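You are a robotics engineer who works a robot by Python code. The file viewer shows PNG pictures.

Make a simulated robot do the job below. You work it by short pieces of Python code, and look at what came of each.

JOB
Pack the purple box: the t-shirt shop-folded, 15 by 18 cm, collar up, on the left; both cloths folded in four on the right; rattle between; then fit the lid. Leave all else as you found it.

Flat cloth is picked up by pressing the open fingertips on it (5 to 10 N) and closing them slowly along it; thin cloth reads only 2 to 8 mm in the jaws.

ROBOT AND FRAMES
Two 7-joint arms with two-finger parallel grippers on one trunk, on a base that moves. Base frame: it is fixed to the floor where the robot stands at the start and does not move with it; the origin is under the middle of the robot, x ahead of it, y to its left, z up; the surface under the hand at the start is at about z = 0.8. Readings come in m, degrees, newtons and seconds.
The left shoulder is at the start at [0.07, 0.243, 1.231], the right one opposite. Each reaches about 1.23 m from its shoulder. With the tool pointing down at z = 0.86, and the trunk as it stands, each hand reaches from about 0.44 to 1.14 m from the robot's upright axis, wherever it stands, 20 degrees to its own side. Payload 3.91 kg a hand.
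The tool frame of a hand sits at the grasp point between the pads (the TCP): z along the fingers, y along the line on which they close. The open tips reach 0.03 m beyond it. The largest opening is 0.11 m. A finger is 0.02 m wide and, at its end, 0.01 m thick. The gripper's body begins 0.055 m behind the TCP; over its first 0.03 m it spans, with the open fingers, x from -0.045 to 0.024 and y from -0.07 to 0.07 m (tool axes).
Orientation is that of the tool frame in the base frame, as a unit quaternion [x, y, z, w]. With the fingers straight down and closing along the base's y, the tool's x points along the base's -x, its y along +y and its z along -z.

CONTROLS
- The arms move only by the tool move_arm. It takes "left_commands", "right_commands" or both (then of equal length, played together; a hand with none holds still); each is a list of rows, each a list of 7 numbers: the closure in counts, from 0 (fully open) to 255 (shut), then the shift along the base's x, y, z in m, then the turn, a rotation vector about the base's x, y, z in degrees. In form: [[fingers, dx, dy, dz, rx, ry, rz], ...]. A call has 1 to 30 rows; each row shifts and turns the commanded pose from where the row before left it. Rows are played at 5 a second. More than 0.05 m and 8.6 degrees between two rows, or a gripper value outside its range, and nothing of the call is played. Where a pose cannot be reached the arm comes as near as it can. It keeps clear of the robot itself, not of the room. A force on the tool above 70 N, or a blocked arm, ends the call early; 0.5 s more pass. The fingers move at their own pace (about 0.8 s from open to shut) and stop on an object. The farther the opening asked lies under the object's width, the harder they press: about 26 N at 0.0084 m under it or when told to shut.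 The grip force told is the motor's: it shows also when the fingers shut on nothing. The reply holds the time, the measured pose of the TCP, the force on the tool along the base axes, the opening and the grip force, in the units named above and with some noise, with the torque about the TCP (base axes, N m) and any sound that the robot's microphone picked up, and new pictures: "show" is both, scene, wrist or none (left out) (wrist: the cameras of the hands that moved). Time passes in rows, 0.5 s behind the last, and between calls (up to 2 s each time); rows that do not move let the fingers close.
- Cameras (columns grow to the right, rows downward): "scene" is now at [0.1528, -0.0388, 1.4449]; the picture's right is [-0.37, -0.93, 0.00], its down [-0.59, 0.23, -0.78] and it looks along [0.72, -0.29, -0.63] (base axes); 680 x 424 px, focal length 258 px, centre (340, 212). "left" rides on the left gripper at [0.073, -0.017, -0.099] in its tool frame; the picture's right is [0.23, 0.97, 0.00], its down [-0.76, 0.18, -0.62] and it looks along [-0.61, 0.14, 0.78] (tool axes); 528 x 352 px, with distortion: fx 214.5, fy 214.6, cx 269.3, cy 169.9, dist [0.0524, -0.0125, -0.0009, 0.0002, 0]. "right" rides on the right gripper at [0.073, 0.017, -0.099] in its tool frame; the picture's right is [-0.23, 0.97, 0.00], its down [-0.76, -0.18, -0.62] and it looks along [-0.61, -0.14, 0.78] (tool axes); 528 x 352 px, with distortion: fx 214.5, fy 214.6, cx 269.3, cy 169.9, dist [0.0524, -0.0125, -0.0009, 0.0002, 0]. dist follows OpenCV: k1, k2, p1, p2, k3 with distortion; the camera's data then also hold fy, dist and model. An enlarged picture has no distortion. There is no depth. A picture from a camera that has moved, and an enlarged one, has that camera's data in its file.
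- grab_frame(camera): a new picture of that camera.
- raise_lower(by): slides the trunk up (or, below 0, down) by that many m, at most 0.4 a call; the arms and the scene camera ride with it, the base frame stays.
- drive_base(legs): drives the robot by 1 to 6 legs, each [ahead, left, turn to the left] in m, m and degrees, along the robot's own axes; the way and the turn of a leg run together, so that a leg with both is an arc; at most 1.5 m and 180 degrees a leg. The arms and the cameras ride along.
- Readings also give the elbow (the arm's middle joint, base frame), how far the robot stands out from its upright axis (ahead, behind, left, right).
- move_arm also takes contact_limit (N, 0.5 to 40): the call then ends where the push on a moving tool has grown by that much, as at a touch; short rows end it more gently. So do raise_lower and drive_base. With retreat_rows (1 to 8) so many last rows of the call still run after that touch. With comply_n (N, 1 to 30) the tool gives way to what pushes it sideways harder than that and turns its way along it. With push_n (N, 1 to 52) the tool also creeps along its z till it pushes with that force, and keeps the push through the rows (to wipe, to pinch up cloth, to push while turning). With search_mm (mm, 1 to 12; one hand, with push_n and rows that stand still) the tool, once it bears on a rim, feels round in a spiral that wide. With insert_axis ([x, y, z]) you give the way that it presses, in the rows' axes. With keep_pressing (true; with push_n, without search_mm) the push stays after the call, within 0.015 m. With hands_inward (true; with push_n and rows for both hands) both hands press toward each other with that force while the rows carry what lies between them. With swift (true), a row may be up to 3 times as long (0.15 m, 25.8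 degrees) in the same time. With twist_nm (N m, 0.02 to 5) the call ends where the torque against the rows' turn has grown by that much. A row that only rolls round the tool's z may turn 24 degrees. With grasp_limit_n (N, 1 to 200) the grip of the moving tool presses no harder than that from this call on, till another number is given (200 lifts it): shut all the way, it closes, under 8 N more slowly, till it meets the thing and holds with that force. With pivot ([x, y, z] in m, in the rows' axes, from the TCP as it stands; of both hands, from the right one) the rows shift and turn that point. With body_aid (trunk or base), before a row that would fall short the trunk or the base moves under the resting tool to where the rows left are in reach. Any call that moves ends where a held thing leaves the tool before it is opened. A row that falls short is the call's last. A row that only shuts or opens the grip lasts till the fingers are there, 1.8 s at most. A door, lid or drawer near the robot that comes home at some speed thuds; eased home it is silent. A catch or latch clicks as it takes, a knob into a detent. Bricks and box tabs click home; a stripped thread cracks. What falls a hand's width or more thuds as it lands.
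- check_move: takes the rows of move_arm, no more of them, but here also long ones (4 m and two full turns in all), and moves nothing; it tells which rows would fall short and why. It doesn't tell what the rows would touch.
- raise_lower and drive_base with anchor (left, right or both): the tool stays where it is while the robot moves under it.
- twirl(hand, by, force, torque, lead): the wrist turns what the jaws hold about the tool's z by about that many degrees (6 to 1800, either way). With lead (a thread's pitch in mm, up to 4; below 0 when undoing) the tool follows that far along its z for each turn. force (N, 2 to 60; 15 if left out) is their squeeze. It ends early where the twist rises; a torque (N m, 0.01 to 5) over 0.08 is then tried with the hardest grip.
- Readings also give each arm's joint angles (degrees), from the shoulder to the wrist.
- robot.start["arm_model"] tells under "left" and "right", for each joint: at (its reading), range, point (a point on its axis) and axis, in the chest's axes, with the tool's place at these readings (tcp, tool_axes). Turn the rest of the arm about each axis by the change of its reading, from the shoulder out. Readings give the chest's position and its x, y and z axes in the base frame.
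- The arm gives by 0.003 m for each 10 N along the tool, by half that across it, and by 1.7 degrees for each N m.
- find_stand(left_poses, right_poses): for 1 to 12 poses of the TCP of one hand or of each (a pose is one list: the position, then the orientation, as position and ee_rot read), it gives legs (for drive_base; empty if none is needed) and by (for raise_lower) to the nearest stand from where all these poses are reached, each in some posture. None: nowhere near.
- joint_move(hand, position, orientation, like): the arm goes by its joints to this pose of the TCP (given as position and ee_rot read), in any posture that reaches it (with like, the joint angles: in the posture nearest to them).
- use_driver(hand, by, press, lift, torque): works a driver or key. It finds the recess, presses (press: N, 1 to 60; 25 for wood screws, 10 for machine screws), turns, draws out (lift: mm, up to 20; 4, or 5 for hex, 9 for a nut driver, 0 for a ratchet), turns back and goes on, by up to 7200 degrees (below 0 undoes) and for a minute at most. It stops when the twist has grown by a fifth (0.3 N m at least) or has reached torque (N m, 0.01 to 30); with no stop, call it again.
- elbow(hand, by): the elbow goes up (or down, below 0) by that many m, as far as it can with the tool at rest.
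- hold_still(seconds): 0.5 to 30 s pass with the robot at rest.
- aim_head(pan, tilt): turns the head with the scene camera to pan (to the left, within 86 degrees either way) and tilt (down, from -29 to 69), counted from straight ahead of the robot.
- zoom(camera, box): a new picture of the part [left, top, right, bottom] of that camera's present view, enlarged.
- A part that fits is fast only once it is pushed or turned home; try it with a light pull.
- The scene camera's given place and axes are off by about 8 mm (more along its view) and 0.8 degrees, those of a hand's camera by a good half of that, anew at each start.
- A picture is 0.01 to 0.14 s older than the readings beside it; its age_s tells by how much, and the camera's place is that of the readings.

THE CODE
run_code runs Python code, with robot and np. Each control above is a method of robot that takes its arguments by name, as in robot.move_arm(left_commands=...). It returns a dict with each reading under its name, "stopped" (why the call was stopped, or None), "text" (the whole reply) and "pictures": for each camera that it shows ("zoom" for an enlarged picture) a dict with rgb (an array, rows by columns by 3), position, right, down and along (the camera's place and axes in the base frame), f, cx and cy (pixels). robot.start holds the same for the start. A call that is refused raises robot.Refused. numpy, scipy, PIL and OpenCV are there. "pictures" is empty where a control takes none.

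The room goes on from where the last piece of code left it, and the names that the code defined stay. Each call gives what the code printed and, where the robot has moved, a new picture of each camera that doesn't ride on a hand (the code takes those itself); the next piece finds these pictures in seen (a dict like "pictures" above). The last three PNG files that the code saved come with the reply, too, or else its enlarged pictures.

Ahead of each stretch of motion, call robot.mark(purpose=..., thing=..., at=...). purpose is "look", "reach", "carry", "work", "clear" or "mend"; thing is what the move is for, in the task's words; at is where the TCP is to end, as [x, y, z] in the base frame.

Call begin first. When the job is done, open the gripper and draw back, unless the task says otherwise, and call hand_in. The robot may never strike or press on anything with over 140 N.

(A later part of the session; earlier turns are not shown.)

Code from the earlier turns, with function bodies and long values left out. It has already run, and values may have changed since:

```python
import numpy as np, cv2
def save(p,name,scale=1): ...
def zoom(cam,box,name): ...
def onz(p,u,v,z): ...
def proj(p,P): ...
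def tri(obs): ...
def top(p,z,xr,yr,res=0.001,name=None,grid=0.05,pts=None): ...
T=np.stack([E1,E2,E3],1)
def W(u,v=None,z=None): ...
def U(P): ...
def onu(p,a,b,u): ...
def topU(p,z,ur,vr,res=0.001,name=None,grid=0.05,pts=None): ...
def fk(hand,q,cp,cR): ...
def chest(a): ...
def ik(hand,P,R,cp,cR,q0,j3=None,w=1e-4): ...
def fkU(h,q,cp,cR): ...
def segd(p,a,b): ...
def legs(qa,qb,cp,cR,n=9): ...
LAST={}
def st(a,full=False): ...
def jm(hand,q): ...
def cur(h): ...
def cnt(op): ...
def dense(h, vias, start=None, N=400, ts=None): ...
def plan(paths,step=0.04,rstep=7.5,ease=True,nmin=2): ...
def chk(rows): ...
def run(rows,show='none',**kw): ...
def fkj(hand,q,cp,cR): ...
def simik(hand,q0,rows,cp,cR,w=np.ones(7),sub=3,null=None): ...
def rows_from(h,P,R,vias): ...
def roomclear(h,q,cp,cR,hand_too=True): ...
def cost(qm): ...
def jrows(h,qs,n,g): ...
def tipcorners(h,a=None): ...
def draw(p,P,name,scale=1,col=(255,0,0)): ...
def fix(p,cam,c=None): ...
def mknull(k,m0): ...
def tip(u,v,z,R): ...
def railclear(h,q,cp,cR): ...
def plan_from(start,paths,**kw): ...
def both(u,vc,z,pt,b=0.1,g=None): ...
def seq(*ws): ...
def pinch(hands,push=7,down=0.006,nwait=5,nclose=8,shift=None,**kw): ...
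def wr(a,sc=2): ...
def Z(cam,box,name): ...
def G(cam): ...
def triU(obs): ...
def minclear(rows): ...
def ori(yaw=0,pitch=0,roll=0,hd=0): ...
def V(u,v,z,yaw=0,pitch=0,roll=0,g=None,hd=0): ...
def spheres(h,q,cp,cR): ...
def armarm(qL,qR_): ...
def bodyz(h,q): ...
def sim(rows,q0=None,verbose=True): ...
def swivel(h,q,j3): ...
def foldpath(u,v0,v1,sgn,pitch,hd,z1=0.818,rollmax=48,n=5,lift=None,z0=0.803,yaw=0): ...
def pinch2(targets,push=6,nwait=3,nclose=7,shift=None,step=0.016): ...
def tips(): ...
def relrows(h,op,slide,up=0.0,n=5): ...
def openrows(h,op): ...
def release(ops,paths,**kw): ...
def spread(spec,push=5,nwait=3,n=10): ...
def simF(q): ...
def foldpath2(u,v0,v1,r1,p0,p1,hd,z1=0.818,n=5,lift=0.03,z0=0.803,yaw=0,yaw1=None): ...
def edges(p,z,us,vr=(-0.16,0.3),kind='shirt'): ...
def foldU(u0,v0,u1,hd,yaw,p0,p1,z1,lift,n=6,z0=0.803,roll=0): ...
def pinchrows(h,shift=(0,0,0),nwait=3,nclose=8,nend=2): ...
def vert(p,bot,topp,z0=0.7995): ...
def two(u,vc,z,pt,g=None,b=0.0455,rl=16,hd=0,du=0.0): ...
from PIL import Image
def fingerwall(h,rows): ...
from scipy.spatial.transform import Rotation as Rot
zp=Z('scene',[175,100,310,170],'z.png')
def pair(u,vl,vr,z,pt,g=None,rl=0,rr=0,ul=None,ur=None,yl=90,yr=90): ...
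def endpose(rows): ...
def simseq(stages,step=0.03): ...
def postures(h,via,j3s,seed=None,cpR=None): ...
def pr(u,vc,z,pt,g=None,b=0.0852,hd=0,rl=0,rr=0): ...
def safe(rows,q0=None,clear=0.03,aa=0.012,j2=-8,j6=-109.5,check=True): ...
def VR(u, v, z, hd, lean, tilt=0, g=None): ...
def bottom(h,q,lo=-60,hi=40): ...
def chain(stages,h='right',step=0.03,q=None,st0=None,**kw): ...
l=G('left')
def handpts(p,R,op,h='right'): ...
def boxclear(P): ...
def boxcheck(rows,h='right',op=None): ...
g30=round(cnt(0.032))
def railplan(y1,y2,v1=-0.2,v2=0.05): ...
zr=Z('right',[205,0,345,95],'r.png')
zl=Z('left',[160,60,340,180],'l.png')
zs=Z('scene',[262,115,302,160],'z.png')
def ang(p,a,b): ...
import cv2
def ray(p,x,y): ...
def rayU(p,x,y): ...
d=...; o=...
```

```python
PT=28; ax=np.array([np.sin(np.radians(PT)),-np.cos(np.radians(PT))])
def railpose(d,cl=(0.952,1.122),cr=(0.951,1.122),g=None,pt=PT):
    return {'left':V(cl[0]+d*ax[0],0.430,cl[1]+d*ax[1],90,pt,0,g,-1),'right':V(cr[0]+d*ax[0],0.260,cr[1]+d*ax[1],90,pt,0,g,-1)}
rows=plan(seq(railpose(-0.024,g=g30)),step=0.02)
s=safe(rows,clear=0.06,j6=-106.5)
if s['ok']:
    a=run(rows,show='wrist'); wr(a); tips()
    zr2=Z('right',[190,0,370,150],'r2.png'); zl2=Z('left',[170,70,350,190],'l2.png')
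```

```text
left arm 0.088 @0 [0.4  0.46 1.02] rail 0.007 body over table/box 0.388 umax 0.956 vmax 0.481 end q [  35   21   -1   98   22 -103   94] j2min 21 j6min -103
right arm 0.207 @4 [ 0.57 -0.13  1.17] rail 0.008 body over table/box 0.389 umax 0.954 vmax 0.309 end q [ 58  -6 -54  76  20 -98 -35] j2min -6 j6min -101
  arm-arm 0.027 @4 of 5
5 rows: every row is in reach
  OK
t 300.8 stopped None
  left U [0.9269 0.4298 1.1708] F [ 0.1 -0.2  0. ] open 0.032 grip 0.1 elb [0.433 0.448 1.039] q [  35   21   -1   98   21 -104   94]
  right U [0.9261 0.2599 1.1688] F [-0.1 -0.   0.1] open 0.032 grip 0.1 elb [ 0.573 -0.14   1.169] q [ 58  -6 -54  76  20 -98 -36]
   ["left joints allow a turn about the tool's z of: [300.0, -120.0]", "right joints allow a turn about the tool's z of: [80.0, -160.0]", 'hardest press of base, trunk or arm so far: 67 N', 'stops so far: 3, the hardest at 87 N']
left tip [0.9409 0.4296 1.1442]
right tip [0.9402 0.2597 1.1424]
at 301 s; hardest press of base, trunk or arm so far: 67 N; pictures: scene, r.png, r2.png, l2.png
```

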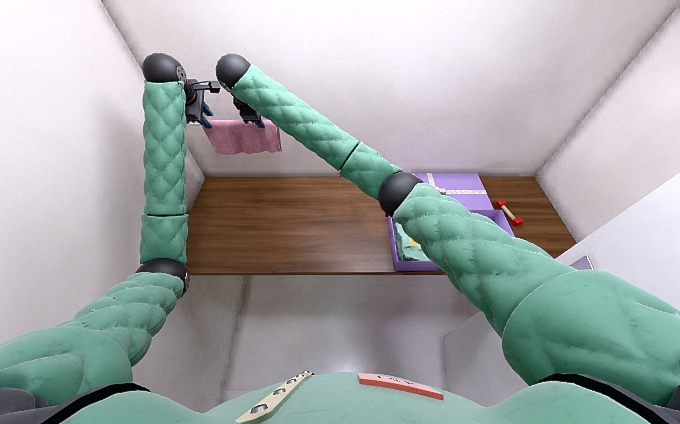

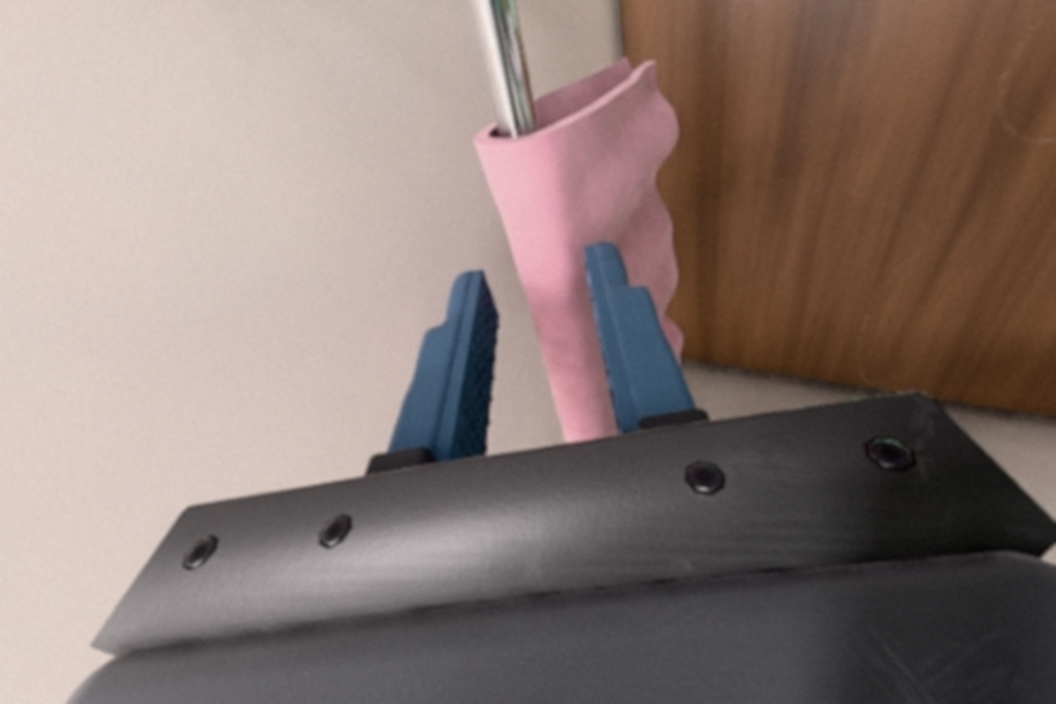

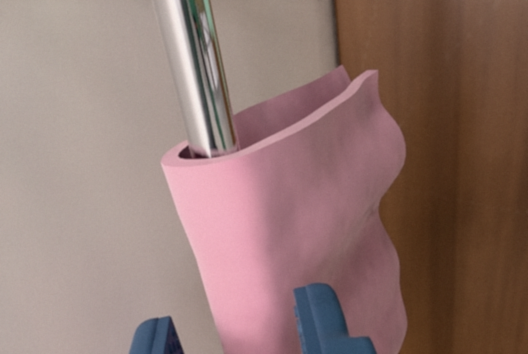

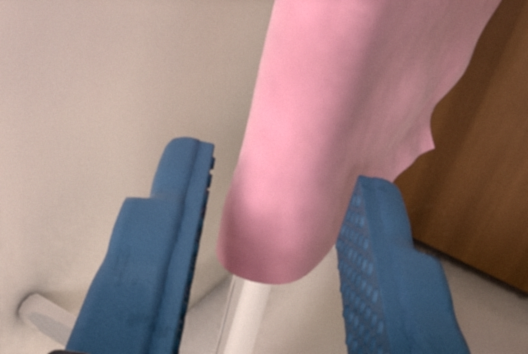

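```python
def railuz(obs):
    A=[];b=[]
    for p,x,y in obs:
        o,d=rayU(p,x,y); k=d[0]/d[2]; A.append([1,-k]); b.append(o[0]-k*o[2])
    return np.linalg.lstsq(np.array(A),np.array(b),rcond=None)[0].round(4)
print('right',railuz([(zr,139,190),(zr2,211,135)]),railuz([(zr,90,0),(zr2,182,0)]))
print('left',railuz([(zl,246,200),(zl2,252,288)]),railuz([(zl,226,320),(zl2,238,345)]))
print('ang',ang(zr,(111,192),(164,178)) if False else np.arccos(rayU(zr2,187,140)[1]@rayU(zr2,235,130)[1]))
print('edge top',triU([(zr,84,228),(zr2,161,162)]),'front BR',triU([(zr,401,117),(zr2,377,71)]),'back BR',triU([(zr,367,107),(zr2,342,65)]))
print('mount',triU([(zl,80,237),(zl2,32,312)]), 'BL',triU([(zl,439,128),(zl2,435,148)]))
```

```text
right [0.9407 1.1333] [0.9392 1.1339]
left [0.9486 1.1267] [0.9498 1.1241]
ang 0.08335740191750732
edge top (array([0.9493, 0.2117, 1.1437]), [0.0, 0.0]) front BR (array([0.9331, 0.2192, 1.0285]), [0.0002, 0.0002]) back BR (array([0.9511, 0.2172, 1.0146]), [0.0001, 0.0001])
mount (array([1.0305, 0.5255, 1.1318]), [0.0001, 0.0001]) BL (array([0.9313, 0.4558, 1.0097]), [0.0002, 0.0002])
at 301 s; hardest press of base, trunk or arm so far: 67 N; pictures: none, as the robot has not moved
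```

```python
CL,CR=(0.9475,1.129),(0.9435,1.129)
rows=plan(seq(railpose(0.008,CL,CR,g=g30)),step=0.008)
s=safe(rows,clear=0.06,j6=-106.5)
if s['ok']:
    a=run(rows,contact_limit=6)
    if not a['stopped']:
        robot.mark(purpose="work",thing="pink cloth",at=W(0.935,0.345,1.149).tolist())
        a=run({h:[[215,0,0,0,0,0,0],[255,0,0,0,0,0,0],[255,0,0,0,0,0,0]] for h in('left','right')},show='wrist',grasp_limit_n=10); wr(a); tips()
```

```text
left arm 0.097 @1 [0.43 0.46 1.04] rail -0.009 body over table/box 0.368 umax 0.966 vmax 0.480 end q [  34   21   -1   96   21 -101   93] j2min 20 j6min -103
right arm 0.201 @4 [ 0.57 -0.13  1.17] rail -0.011 body over table/box 0.369 umax 0.963 vmax 0.308 end q [ 58  -6 -54  74  20 -96 -35] j2min -6 j6min -97
  arm-arm 0.028 @0 of 5
5 rows: every row is in reach
  OK
t 302.5 stopped None
  left U [0.9367 0.4298 1.1482] F [ 0.1 -0.5  0. ] open 0.032 grip 0.1 elb [0.428 0.446 1.034] q [  34   20   -1   96   21 -101   93]
  right U [0.9334 0.2608 1.1486] F [-0.2 -0.1  0.2] open 0.032 grip 0.0 elb [ 0.569 -0.137  1.164] q [ 58  -6 -54  74  20 -96 -35]
   ["left joints allow a turn about the tool's z of: [300.0, -120.0]", "right joints allow a turn about the tool's z of: [80.0, -160.0]", 'hardest press of base, trunk or arm so far: 67 N', 'stops so far: 3, the hardest at 87 N']
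t 304.6 stopped None
  left U [0.9375 0.4295 1.148 ] F [ 2.4 -0.5  1. ] open 0.0172 grip 9.8 elb [0.428 0.445 1.034] q [  34   20   -1   96   21 -101   93]
  right U [0.9331 0.26   1.1487] F [-2.9 -0.9  0.1] open 0.0172 grip 10.0 elb [ 0.569 -0.138  1.164] q [ 58  -6 -54  74  20 -96 -35]
   ["left joints allow a turn about the tool's z of: [300.0, -120.0]", "right joints allow a turn about the tool's z of: [80.0, -160.0]", 'hardest press of base, trunk or arm so far: 67 N', 'stops so far: 3, the hardest at 87 N']
left tip [0.9516 0.4292 1.1215]
right tip [0.9469 0.2598 1.1221]
at 305 s; hardest press of base, trunk or arm so far: 67 N; pictures: scene, l.png, r.png
```

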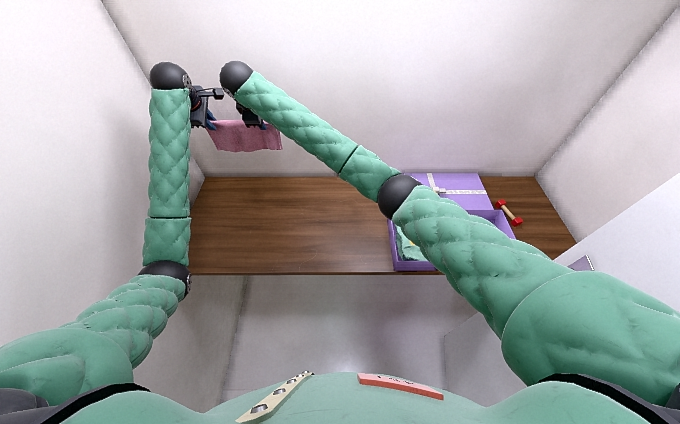

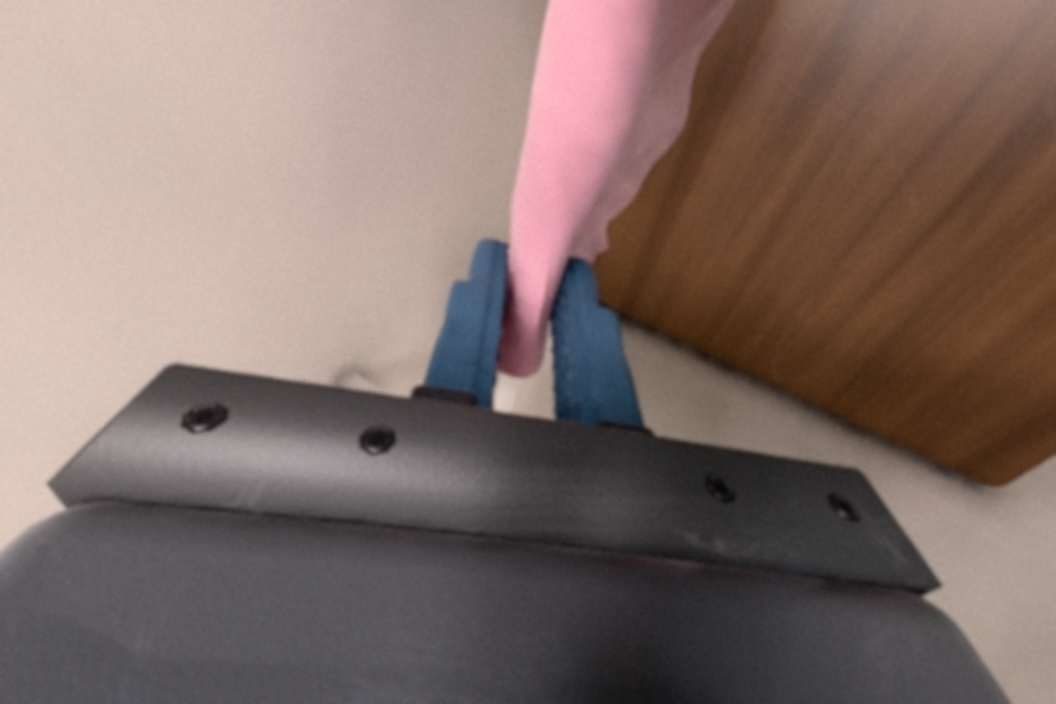

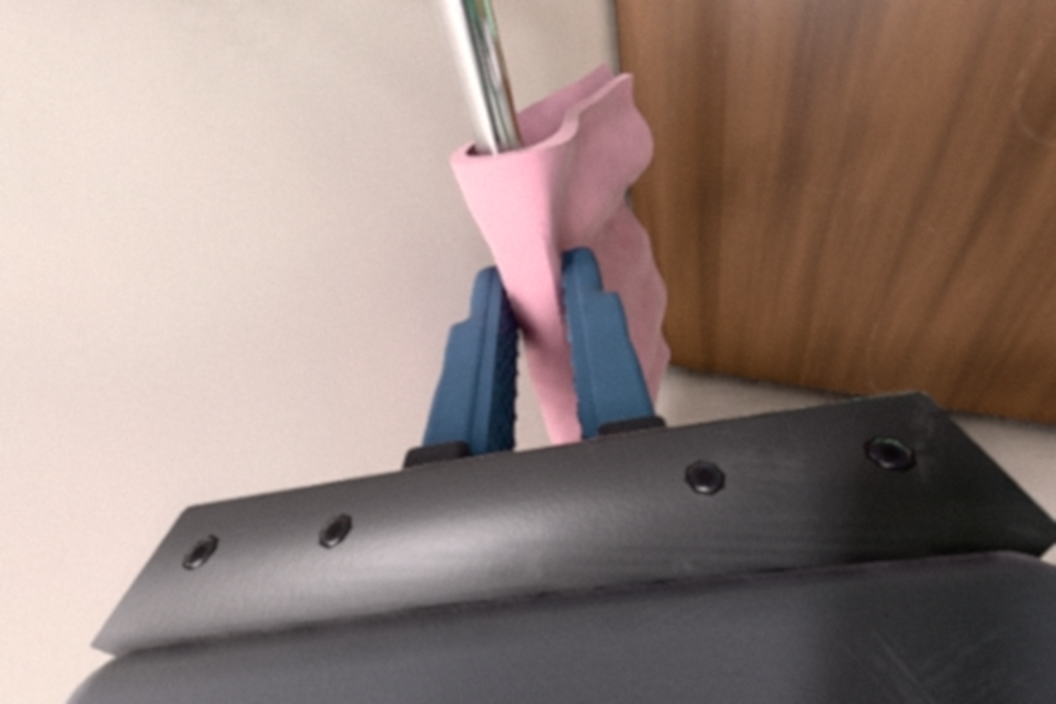

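```python
d=-W(ax[0],0,ax[1])
steps=[0.002]*3+[0.0015]*10+[0.002]*2
rows={h:[[255,*(d*s_),0,0,0] for s_ in steps] for h in('left','right')}
a=run(rows,show='wrist'); wr(a); tips()
```

```text
t 309.2 stopped None
  left U [0.9244 0.4296 1.17  ] F [0.4 0.  0. ] open 0.0062 grip 9.3 elb [0.43  0.451 1.037] q [  35   21   -1   99   22 -104   94]
  right U [0.9209 0.2597 1.1715] F [ 0.2  0.1 -0.1] open 0.006 grip 11.3 elb [ 0.571 -0.139  1.167] q [ 58  -6 -54  76  20 -99 -35]
   ["left joints allow a turn about the tool's z of: [300.0, -120.0]", "right joints allow a turn about the tool's z of: [80.0, -160.0]", 'hardest press of base, trunk or arm so far: 67 N', 'stops so far: 3, the hardest at 87 N']
left tip [0.9385 0.4294 1.1435]
right tip [0.935  0.2595 1.145 ]
at 309 s; hardest press of base, trunk or arm so far: 67 N; pictures: scene, l.png, r.png
```

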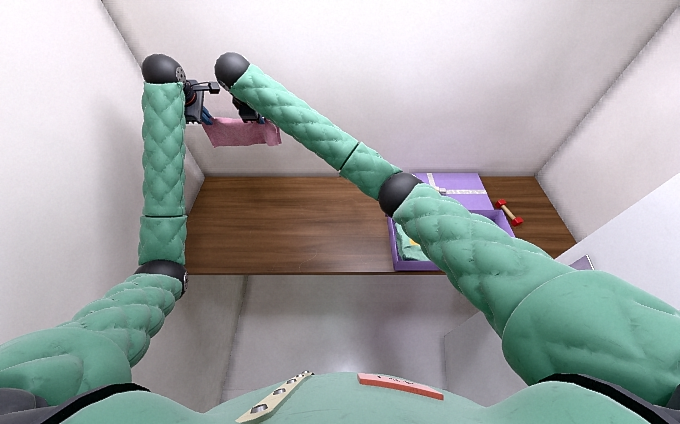

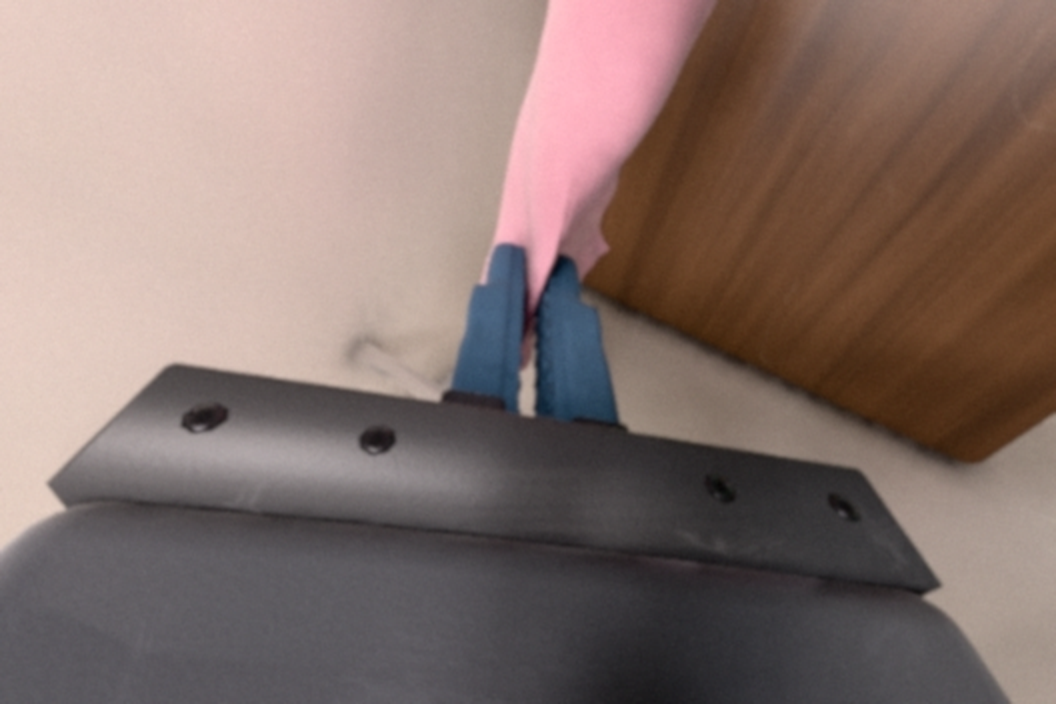

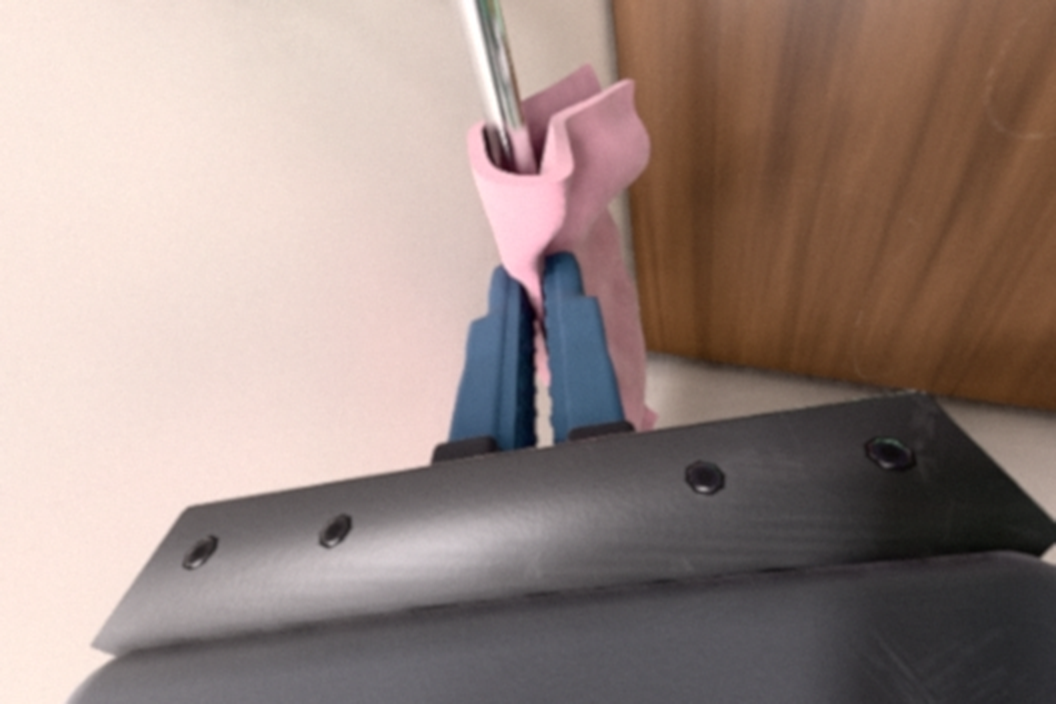

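```python
B=0.085
def chain2(stages,step=0.034,q=None,st0=None,**kw):
    ok=True
    for i,w in enumerate(stages):
        if isinstance(w,tuple):
            h,back=w; qb,dz=bottom(h,q[h]); q0=q[h]; qb=swivel(h,q[h],qb[2]-back); q[h]=qb
            print('-- elbow dz %.3f'%(fkU(h,qb,*chest(LAST))[2][3][2]-fkU(h,q0,*chest(LAST))[2][3][2]),np.round(qb),fkU(h,qb,*chest(LAST))[2][3].round(2)); continue
        r=plan(w,step=step,rstep=8) if st0 is None else plan_from({h:st0[h] for h in w if h in st0},w,step=step,rstep=8)
        print('-- stage',i,len(next(iter(r.values())))); s=safe(r,q,check=False,**kw); ok&=s['ok']; q={k:s[k] for k in('left','right')}; st0=dict(st0 or {})
        for h in w: st0[h]=w[h][-1][:2]
    return ok
def VQ(u,v,z,hd,lean,tilt=0,g=None):
    R=T@Rot.from_euler('y',-tilt,degrees=True).as_matrix()@T.T@ori(180,lean,0,hd)
    return (tip(u,v,z,R),R,g)
H=-1.3
s1=seq(pr(0.895,0.345,1.185,38,hd=H,b=B),pr(0.825,0.34,1.195,46,hd=H,b=B),pr(0.785,0.25,1.11,40,hd=H,b=B),pr(0.785,0.12,0.975,32,hd=H,b=B))
s2=seq(pr(0.815,0.06,0.94,31,hd=H,b=B),pr(0.80,0.05,0.908,33,hd=H,b=B),pr(0.755,0.05,0.888,36,hd=H,b=B),pr(0.70,0.05,0.85,41,hd=H,b=B),pr(0.65,0.05,0.814,45,hd=H,b=B))
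s3={'left':[V(0.625,0.135,0.845,90,45,0),V(0.63,0.17,0.885,90,42,0),V(0.65,0.25,0.93,90,38,0),V(0.66,0.31,0.95,90,36,0)],
    'right':[V(0.622,-0.035,0.845,90,45,0),V(0.63,-0.03,0.885,112,40,0),V(0.67,0.01,0.885,150,28,0),VQ(0.705,0.05,0.815,0,20)]}
s4={'right':[VQ(0.705,0.05,0.87,0,20),VQ(0.71,0.035,0.955,0,20,2),VQ(0.745,-0.10,1.005,-15,20,10),VQ(0.745,-0.31,1.005,-55,20,24),VQ(0.73,-0.495,0.995,-90,20,36)]}
s5={'right':[VQ(0.73,-0.495,0.937,-90,20,40),VQ(0.675,-0.495,0.905,-90,20,36),VQ(0.63,-0.495,0.85,-90,20,19),VQ(0.598,-0.495,0.835,-90,20,11)]}
for back in(0,4): print('=====',back); chain2([s1,('right',back),s2,s3,s4,s5])
```

```text
===== 0
-- stage 0 18
left arm 0.085 @3 [0.37 0.47 0.99] rail 0.023 body over table/box 0.214 umax 0.940 vmax 0.479 end q [ 11  10 -13 117   4 -94 105] j2min 9 j6min -103
right arm 0.056 @17 [ 0.44 -0.39  1.04] rail 0.026 body over table/box 0.214 umax 0.936 vmax 0.310 end q [ 38  22 -59 110  16 -94 -28] j2min -5 j6min -106
  arm-arm 0.026 @0 of 18
  OK
-- elbow dz -0.123 [ 13.  -6. -25. 110. -14. -95. -68.] [ 0.26 -0.15  0.92]
-- stage 2 11
left arm 0.176 @5 [0.18 0.32 0.89] rail 0.117 body over table/box 0.038 umax 0.827 vmax 0.236 end q [-12  10 -22 118 -14 -61 116] j2min 5 j6min -93
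right arm 0.179 @10 [ 0.04 -0.24  0.9 ] rail 0.178 body over table/box 0.039 umax 0.823 vmax 0.066 end q [-11   4 -26 116 -22 -63 -61] j2min -5 j6min -93
  arm-arm 0.027 @10 of 11
  OK
-- stage 3 14
left arm 0.099 @13 [0.09 0.45 0.92] rail 0.276 body over table/box 0.115 umax 0.660 vmax 0.357 end q [ -7  21  -5 131  11 -84 107] j2min 9 j6min -84
right arm 0.110 @13 [ 0.31 -0.33  0.94] rail 0.260 body over table/box 0.087 umax 0.753 vmax 0.114 end q [  20   15  -50  104   10  -91 -129] j2min 4 j6min -93
  arm-arm 0.027 @0 of 14
  OK
-- stage 4 28
right arm -0.013 @23 [ 0.17 -0.47  0.96] rail 0.219 body over table/box 0.102 umax 0.767 vmax 0.114 end q [  1  26   7 119   6 -86 -82] j2min 14 j6min -104
  arm-arm 0.116 @3 of 28
  NOT OK
-- stage 5 11
right arm -0.030 @10 [ 0.06 -0.46  0.95] rail 0.604 body over table/box 0.032 umax 0.736 vmax -0.414 end q [-10  27   4 116   7 -95 -85] j2min 23 j6min -95
  arm-arm 0.583 @2 of 11
  NOT OK
===== 4
-- stage 0 18
left arm 0.085 @3 [0.37 0.47 0.99] rail 0.023 body over table/box 0.214 umax 0.940 vmax 0.479 end q [ 11  10 -13 117   4 -94 105] j2min 9 j6min -103
right arm 0.056 @17 [ 0.44 -0.39  1.04] rail 0.026 body over table/box 0.214 umax 0.936 vmax 0.310 end q [ 38  22 -59 110  16 -94 -28] j2min -5 j6min -106
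  arm-arm 0.026 @0 of 18
  OK
-- elbow dz -0.120 [ 16.  -1. -29. 110. -10. -96. -63.] [ 0.29 -0.19  0.92]
-- stage 2 11
left arm 0.176 @5 [0.18 0.32 0.89] rail 0.117 body over table/box 0.038 umax 0.827 vmax 0.236 end q [-12  10 -22 118 -14 -61 116] j2min 5 j6min -93
right arm 0.140 @10 [ 0.06 -0.29  0.9 ] rail 0.178 body over table/box 0.039 umax 0.823 vmax 0.066 end q [ -8   9 -31 116 -22 -65 -54] j2min 0 j6min -94
  arm-arm 0.027 @10 of 11
  OK
-- stage 3 14
left arm 0.099 @13 [0.09 0.45 0.92] rail 0.276 body over table/box 0.115 umax 0.660 vmax 0.357 end q [ -7  21  -5 131  11 -84 107] j2min 9 j6min -84
right arm 0.078 @12 [ 0.33 -0.36  0.96] rail 0.260 body over table/box 0.087 umax 0.753 vmax 0.114 end q [  24   18  -55  104   13  -90 -124] j2min 10 j6min -93
  arm-arm 0.027 @0 of 14
  OK
-- stage 4 28
right arm -0.058 @21 [ 0.2  -0.52  1.  ] rail 0.219 body over table/box 0.102 umax 0.767 vmax 0.114 end q [  0  33   2 119   9 -85 -74] j2min 17 j6min -103
  arm-arm 0.116 @3 of 28
  NOT OK
-- stage 5 11
right arm -0.058 @0 [ 0.13 -0.51  0.98] rail 0.604 body over table/box 0.032 umax 0.736 vmax -0.414 end q [-10  34  -1 116  12 -94 -76] j2min 31 j6min -94
  arm-arm 0.583 @2 of 11
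  NOT OK
at 309 s; hardest press of base, trunk or arm so far: 67 N; pictures: none, as the robot has not moved
```

```python
rows=plan(seq(pr(0.895,0.345,1.185,38,hd=H,b=B),pr(0.825,0.34,1.195,46,hd=H,b=B),pr(0.785,0.265,1.11,40,hd=H,b=B),pr(0.785,0.15,0.975,32,hd=H,b=B)),step=0.028)
s=safe(rows,clear=0.06,j6=-107)
if s['ok']:
    robot.mark(purpose="carry",thing="pink cloth",at=W(0.63,0.135,0.835).tolist())
    a=run(rows,show='wrist',grasp_limit_n=18); wr(a); tips()
    z=Z('scene',[230,150,380,280],'z.png')
    qb,dz=bottom('right',LAST['right_joint angles']); print(np.round(qb),dz)
```

```text
left arm 0.084 @4 [0.36 0.47 0.99] rail 0.020 body over table/box 0.214 umax 0.943 vmax 0.479 end q [ 10  11 -11 117   6 -93 103] j2min 11 j6min -103
right arm 0.082 @20 [ 0.45 -0.37  1.04] rail 0.023 body over table/box 0.214 umax 0.939 vmax 0.310 end q [ 39  19 -60 108  15 -95 -27] j2min -5 j6min -106
  arm-arm 0.026 @0 of 21
21 rows: every row is in reach
  OK
t 314.6 stopped None
  left U [0.7718 0.235  0.9999] F [ 0.2 -0.  -0.1] open 0.0055 grip 16.0 elb [0.245 0.356 0.916] q [ 11  11 -10 116   7 -92 103]
  right U [0.7671 0.0649 0.9994] F [-0.2 -0.1 -0.4] open 0.0055 grip 14.6 elb [ 0.445 -0.366  1.033] q [ 38  18 -60 107  14 -94 -28]
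   ["left joints allow a turn about the tool's z of: [360.0, -50.0]", "right joints allow a turn about the tool's z of: [120.0, -210.0]", 'hardest press of base, trunk or arm so far: 67 N', 'stops so far: 3, the hardest at 87 N']
left tip [0.7878 0.2346 0.9745]
right tip [0.7829 0.0646 0.9739]
[ 15.  -7. -28. 107. -15. -94. -65.] -0.11158108965140678
at 315 s; hardest press of base, trunk or arm so far: 67 N; pictures: scene, l.png, r.png, z.png
```

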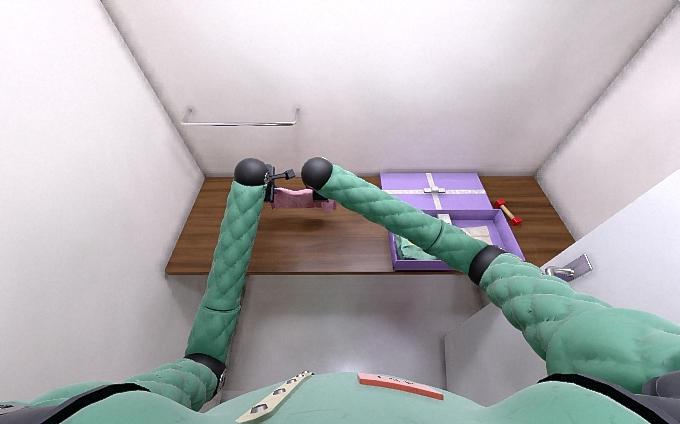

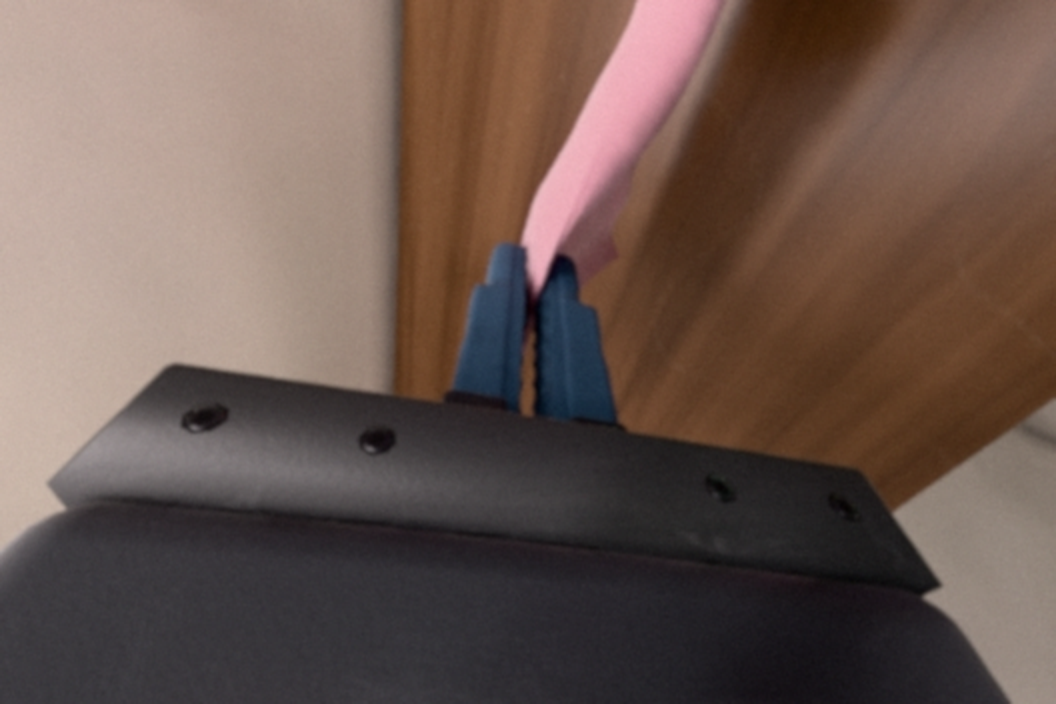

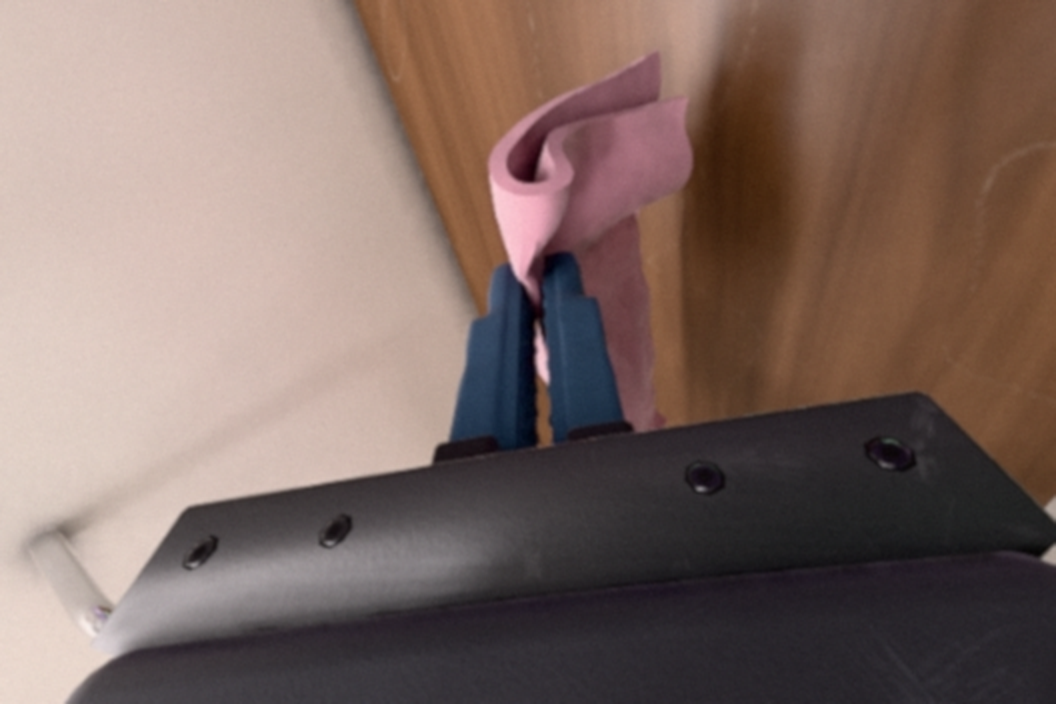

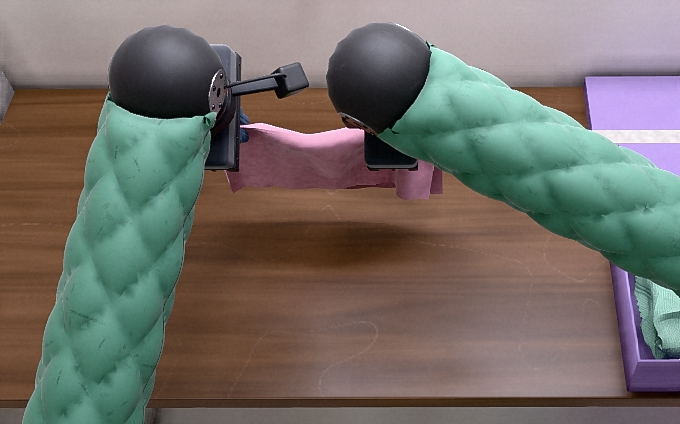

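```python
r=G('right')
print(triU([(r,343,49),(z,428,199)]),triU([(r,329,26),(z,442,194)]))
a=robot.elbow(hand='right',by=-0.106); st(a)
B2=0.0875
rows=plan(seq(pr(0.825,0.085,0.955,31,hd=H,b=0.0865),pr(0.84,0.055,0.928,32,hd=H,b=B2),pr(0.815,0.05,0.902,33,hd=H,b=B2),pr(0.762,0.05,0.880,36,hd=H,b=B2),pr(0.705,0.05,0.845,41,hd=H,b=B2),pr(0.652,0.05,0.814,45,hd=H,b=B2)),step=0.022)
s=safe(rows,clear=0.06)
```

```text
(array([0.7633, 0.0366, 0.8787]), [0.0004, 0.0004]) (array([0.7769, 0.0207, 0.87  ]), [0.0002, 0.0002])
t 317.0 stopped None
  left U [0.7714 0.2355 1.0002] F [ 0.4 -0.3 -0.3] open 0.0055 grip 16.2 elb [0.245 0.356 0.916] q [ 11  11 -10 116   7 -92 103]
  right U [0.7673 0.065  0.9994] F [ 0.  -0.1 -0.1] open 0.0055 grip 14.5 elb [ 0.312 -0.209  0.931] q [ 19   0 -34 107  -7 -96 -56]
   ['hardest press of base, trunk or arm so far: 67 N', 'stops so far: 3, the hardest at 87 N']
left arm 0.174 @11 [0.19 0.31 0.9 ] rail 0.101 body over table/box 0.029 umax 0.851 vmax 0.276 end q [-12   9 -20 117 -14 -61 115] j2min 4 j6min -92
right arm 0.108 @19 [ 0.09 -0.33  0.9 ] rail 0.161 body over table/box 0.033 umax 0.847 vmax 0.104 end q [ -5  14 -34 115 -20 -67 -48] j2min 0 j6min -95
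  arm-arm 0.029 @0 of 20
20 rows: every row is in reach
  OK
at 317 s; hardest press of base, trunk or arm so far: 67 N; pictures: scene
```

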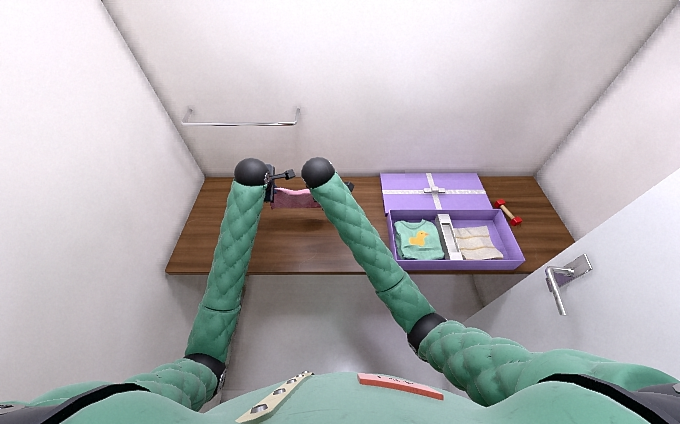

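```python
robot.mark(purpose="work",thing="pink cloth",at=W(0.63,0.135,0.835).tolist())
a=run(rows,show='wrist'); wr(a); tips()
z=Z('scene',[270,190,390,280],'z.png')
```

```text
t 322.5 stopped None
  left U [0.6327 0.1374 0.8358] F [ 0.4 -0.3  0.2] open 0.0055 grip 16.0 elb [0.04  0.334 0.9  ] q [-11   9 -20 116 -14 -61 115]
  right U [ 0.6283 -0.037   0.8361] F [-0.2 -0.1  0.2] open 0.0055 grip 14.2 elb [ 0.093 -0.329  0.901] q [ -5  14 -34 114 -20 -67 -49]
   ["left joints allow a turn about the tool's z of: [360.0, -30.0]", "right joints allow a turn about the tool's z of: [50.0, -220.0]", 'hardest press of base, trunk or arm so far: 67 N', 'stops so far: 3, the hardest at 87 N']
left tip [0.6538 0.1371 0.8145]
right tip [ 0.6496 -0.0374  0.815 ]
at 323 s; hardest press of base, trunk or arm so far: 67 N; pictures: scene, l.png, r.png, z.png
```

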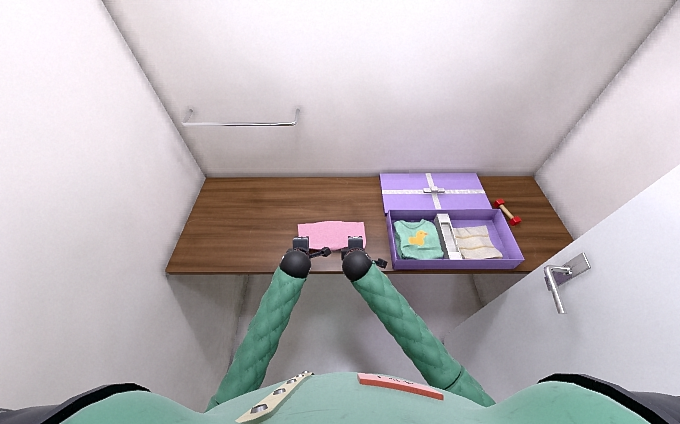

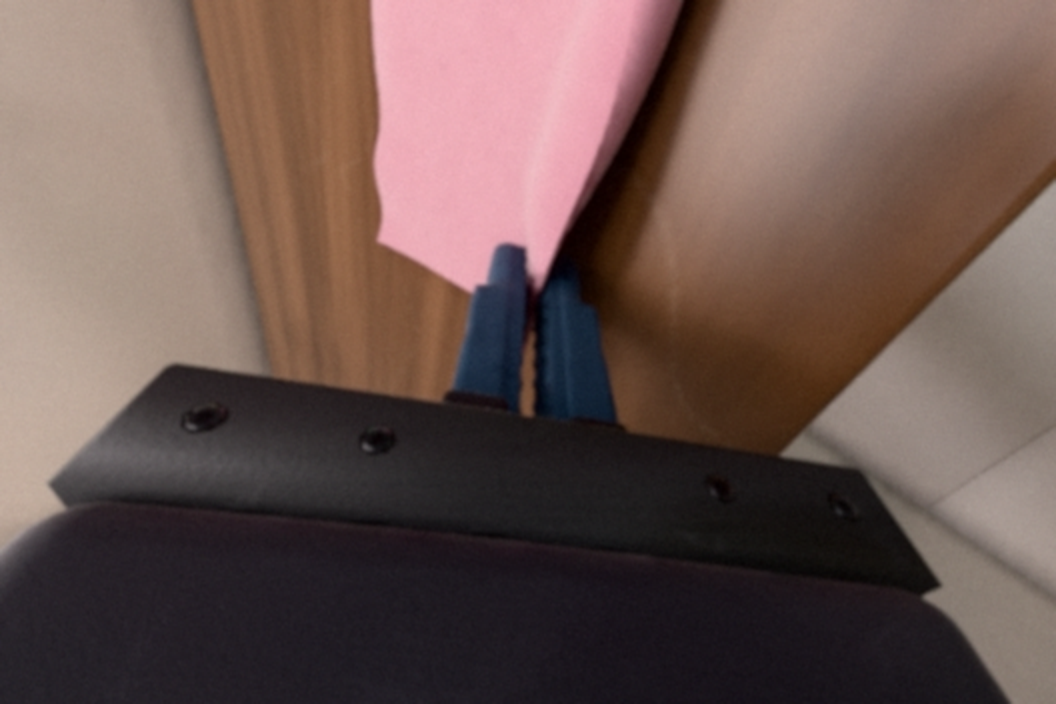

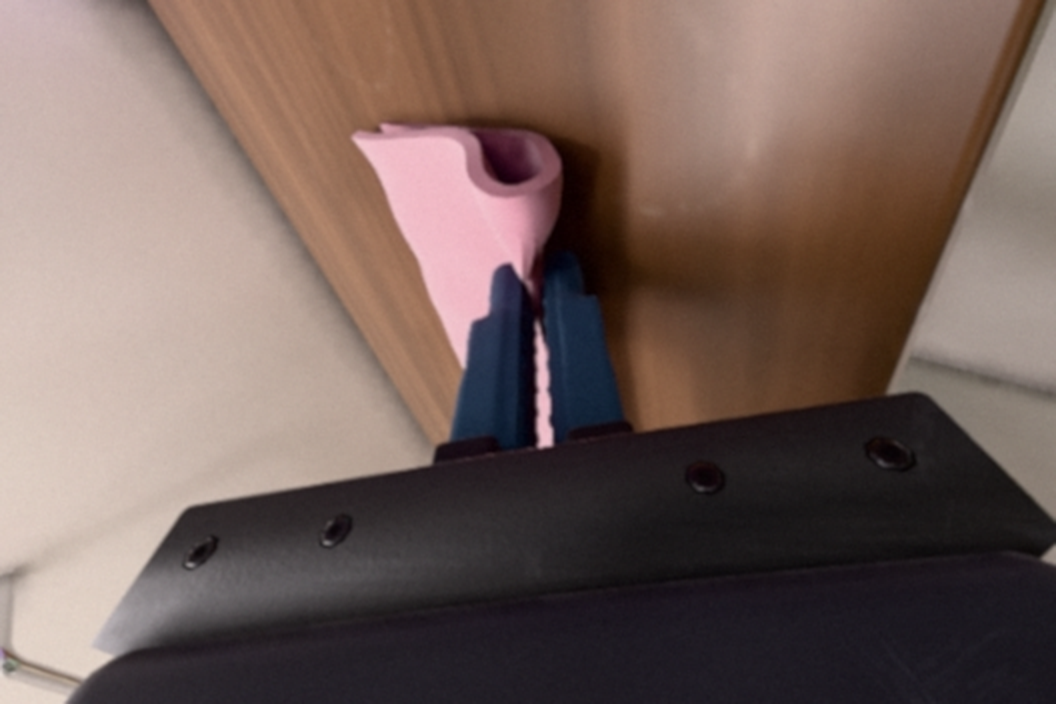

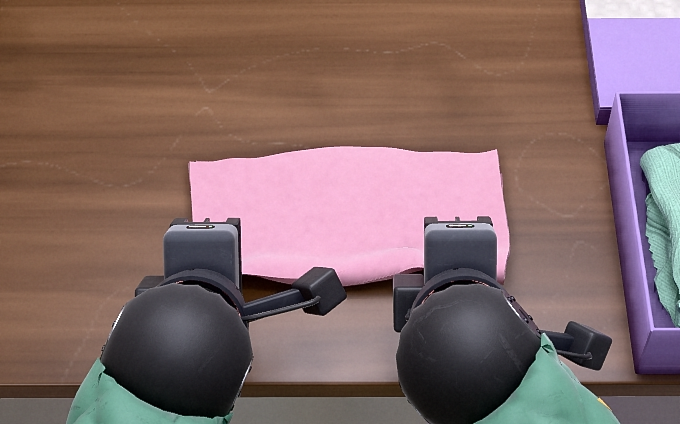

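```python
g50=round(cnt(0.050))
paths={'left':[V(0.626,0.138,0.846,90,45,0,g30),V(0.63,0.165,0.885,90,42,0,g30),V(0.645,0.225,0.925,90,38,0,g30),V(0.655,0.285,0.945,90,36,0,g30)],
       'right':[V(0.622,-0.036,0.846,90,45,0,g30),V(0.63,-0.025,0.885,110,40,0,g30),V(0.665,0.015,0.89,148,30,0,g50),VQ(0.695,0.048,0.872,0,22,0,g50)]}
rows=release({'left':0.03,'right':0.03},paths,step=0.04,rstep=8.3)
s=safe(rows,clear=0.05)
if s['ok']:
    robot.mark(purpose="clear",thing="pink cloth",at=W(0.684,0.048,0.90).tolist())
    a=run(rows,show='wrist',grasp_limit_n=200); wr(a); tips()
    z=Z('scene',[270,190,390,280],'z.png')
    r=G('right'); t=topU(r,0.807,(0.58,0.82),(-0.13,0.24),0.0005,'t.png')
```

```text
left arm 0.128 @15 [0.09 0.42 0.91] rail 0.279 body over table/box 0.034 umax 0.658 vmax 0.332 end q [ -6  18  -7 129   8 -84 107] j2min 8 j6min -84
right arm 0.050 @14 [ 0.35 -0.38  0.98] rail 0.243 body over table/box 0.034 umax 0.742 vmax 0.112 end q [  28   20  -58  108   16  -93 -120] j2min 13 j6min -93
  arm-arm 0.031 @1 of 16
  NOT OK
at 323 s; hardest press of base, trunk or arm so far: 67 N; pictures: none, as the robot has not moved
```

```python
s=safe(rows,clear=0.045)
if s['ok']:
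    robot.mark(purpose="clear",thing="pink cloth",at=W(0.684,0.048,0.90).tolist())
    a=run(rows,show='wrist',grasp_limit_n=200); wr(a); tips()
    z=Z('scene',[270,190,390,280],'z.png')
    r=G('right'); t=topU(r,0.807,(0.58,0.82),(-0.13,0.24),0.0005,'t.png')
```

```text
left arm 0.128 @15 [0.09 0.42 0.91] rail 0.279 body over table/box 0.034 umax 0.658 vmax 0.332 end q [ -6  18  -7 129   8 -84 107] j2min 8 j6min -84
right arm 0.050 @14 [ 0.35 -0.38  0.98] rail 0.243 body over table/box 0.034 umax 0.742 vmax 0.112 end q [  28   20  -58  108   16  -93 -120] j2min 13 j6min -93
  arm-arm 0.031 @1 of 16
16 rows: every row is in reach
  OK
t 326.3 stopped None
  left U [0.6373 0.2855 0.9692] F [ 0.3 -0.4  0. ] open 0.0304 grip 0.1 elb [0.087 0.425 0.916] q [ -7  18  -7 130   8 -84 107]
  right U [0.6842 0.049  0.8999] F [-0.1 -0.1  0. ] open 0.0504 grip 0.1 elb [ 0.367 -0.38   0.983] q [  28   20  -58  108   15  -94 -120]
   ["left joints allow a turn about the tool's z of: [360.0, -60.0]", "right joints allow a turn about the tool's z of: [120.0, -120.0]", 'hardest press of base, trunk or arm so far: 67 N', 'stops so far: 3, the hardest at 87 N']
left tip [0.655  0.2853 0.9449]
right tip [0.6954 0.0489 0.8721]
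at 326 s; hardest press of base, trunk or arm so far: 67 N; pictures: scene, r.png, z.png, t.png
```

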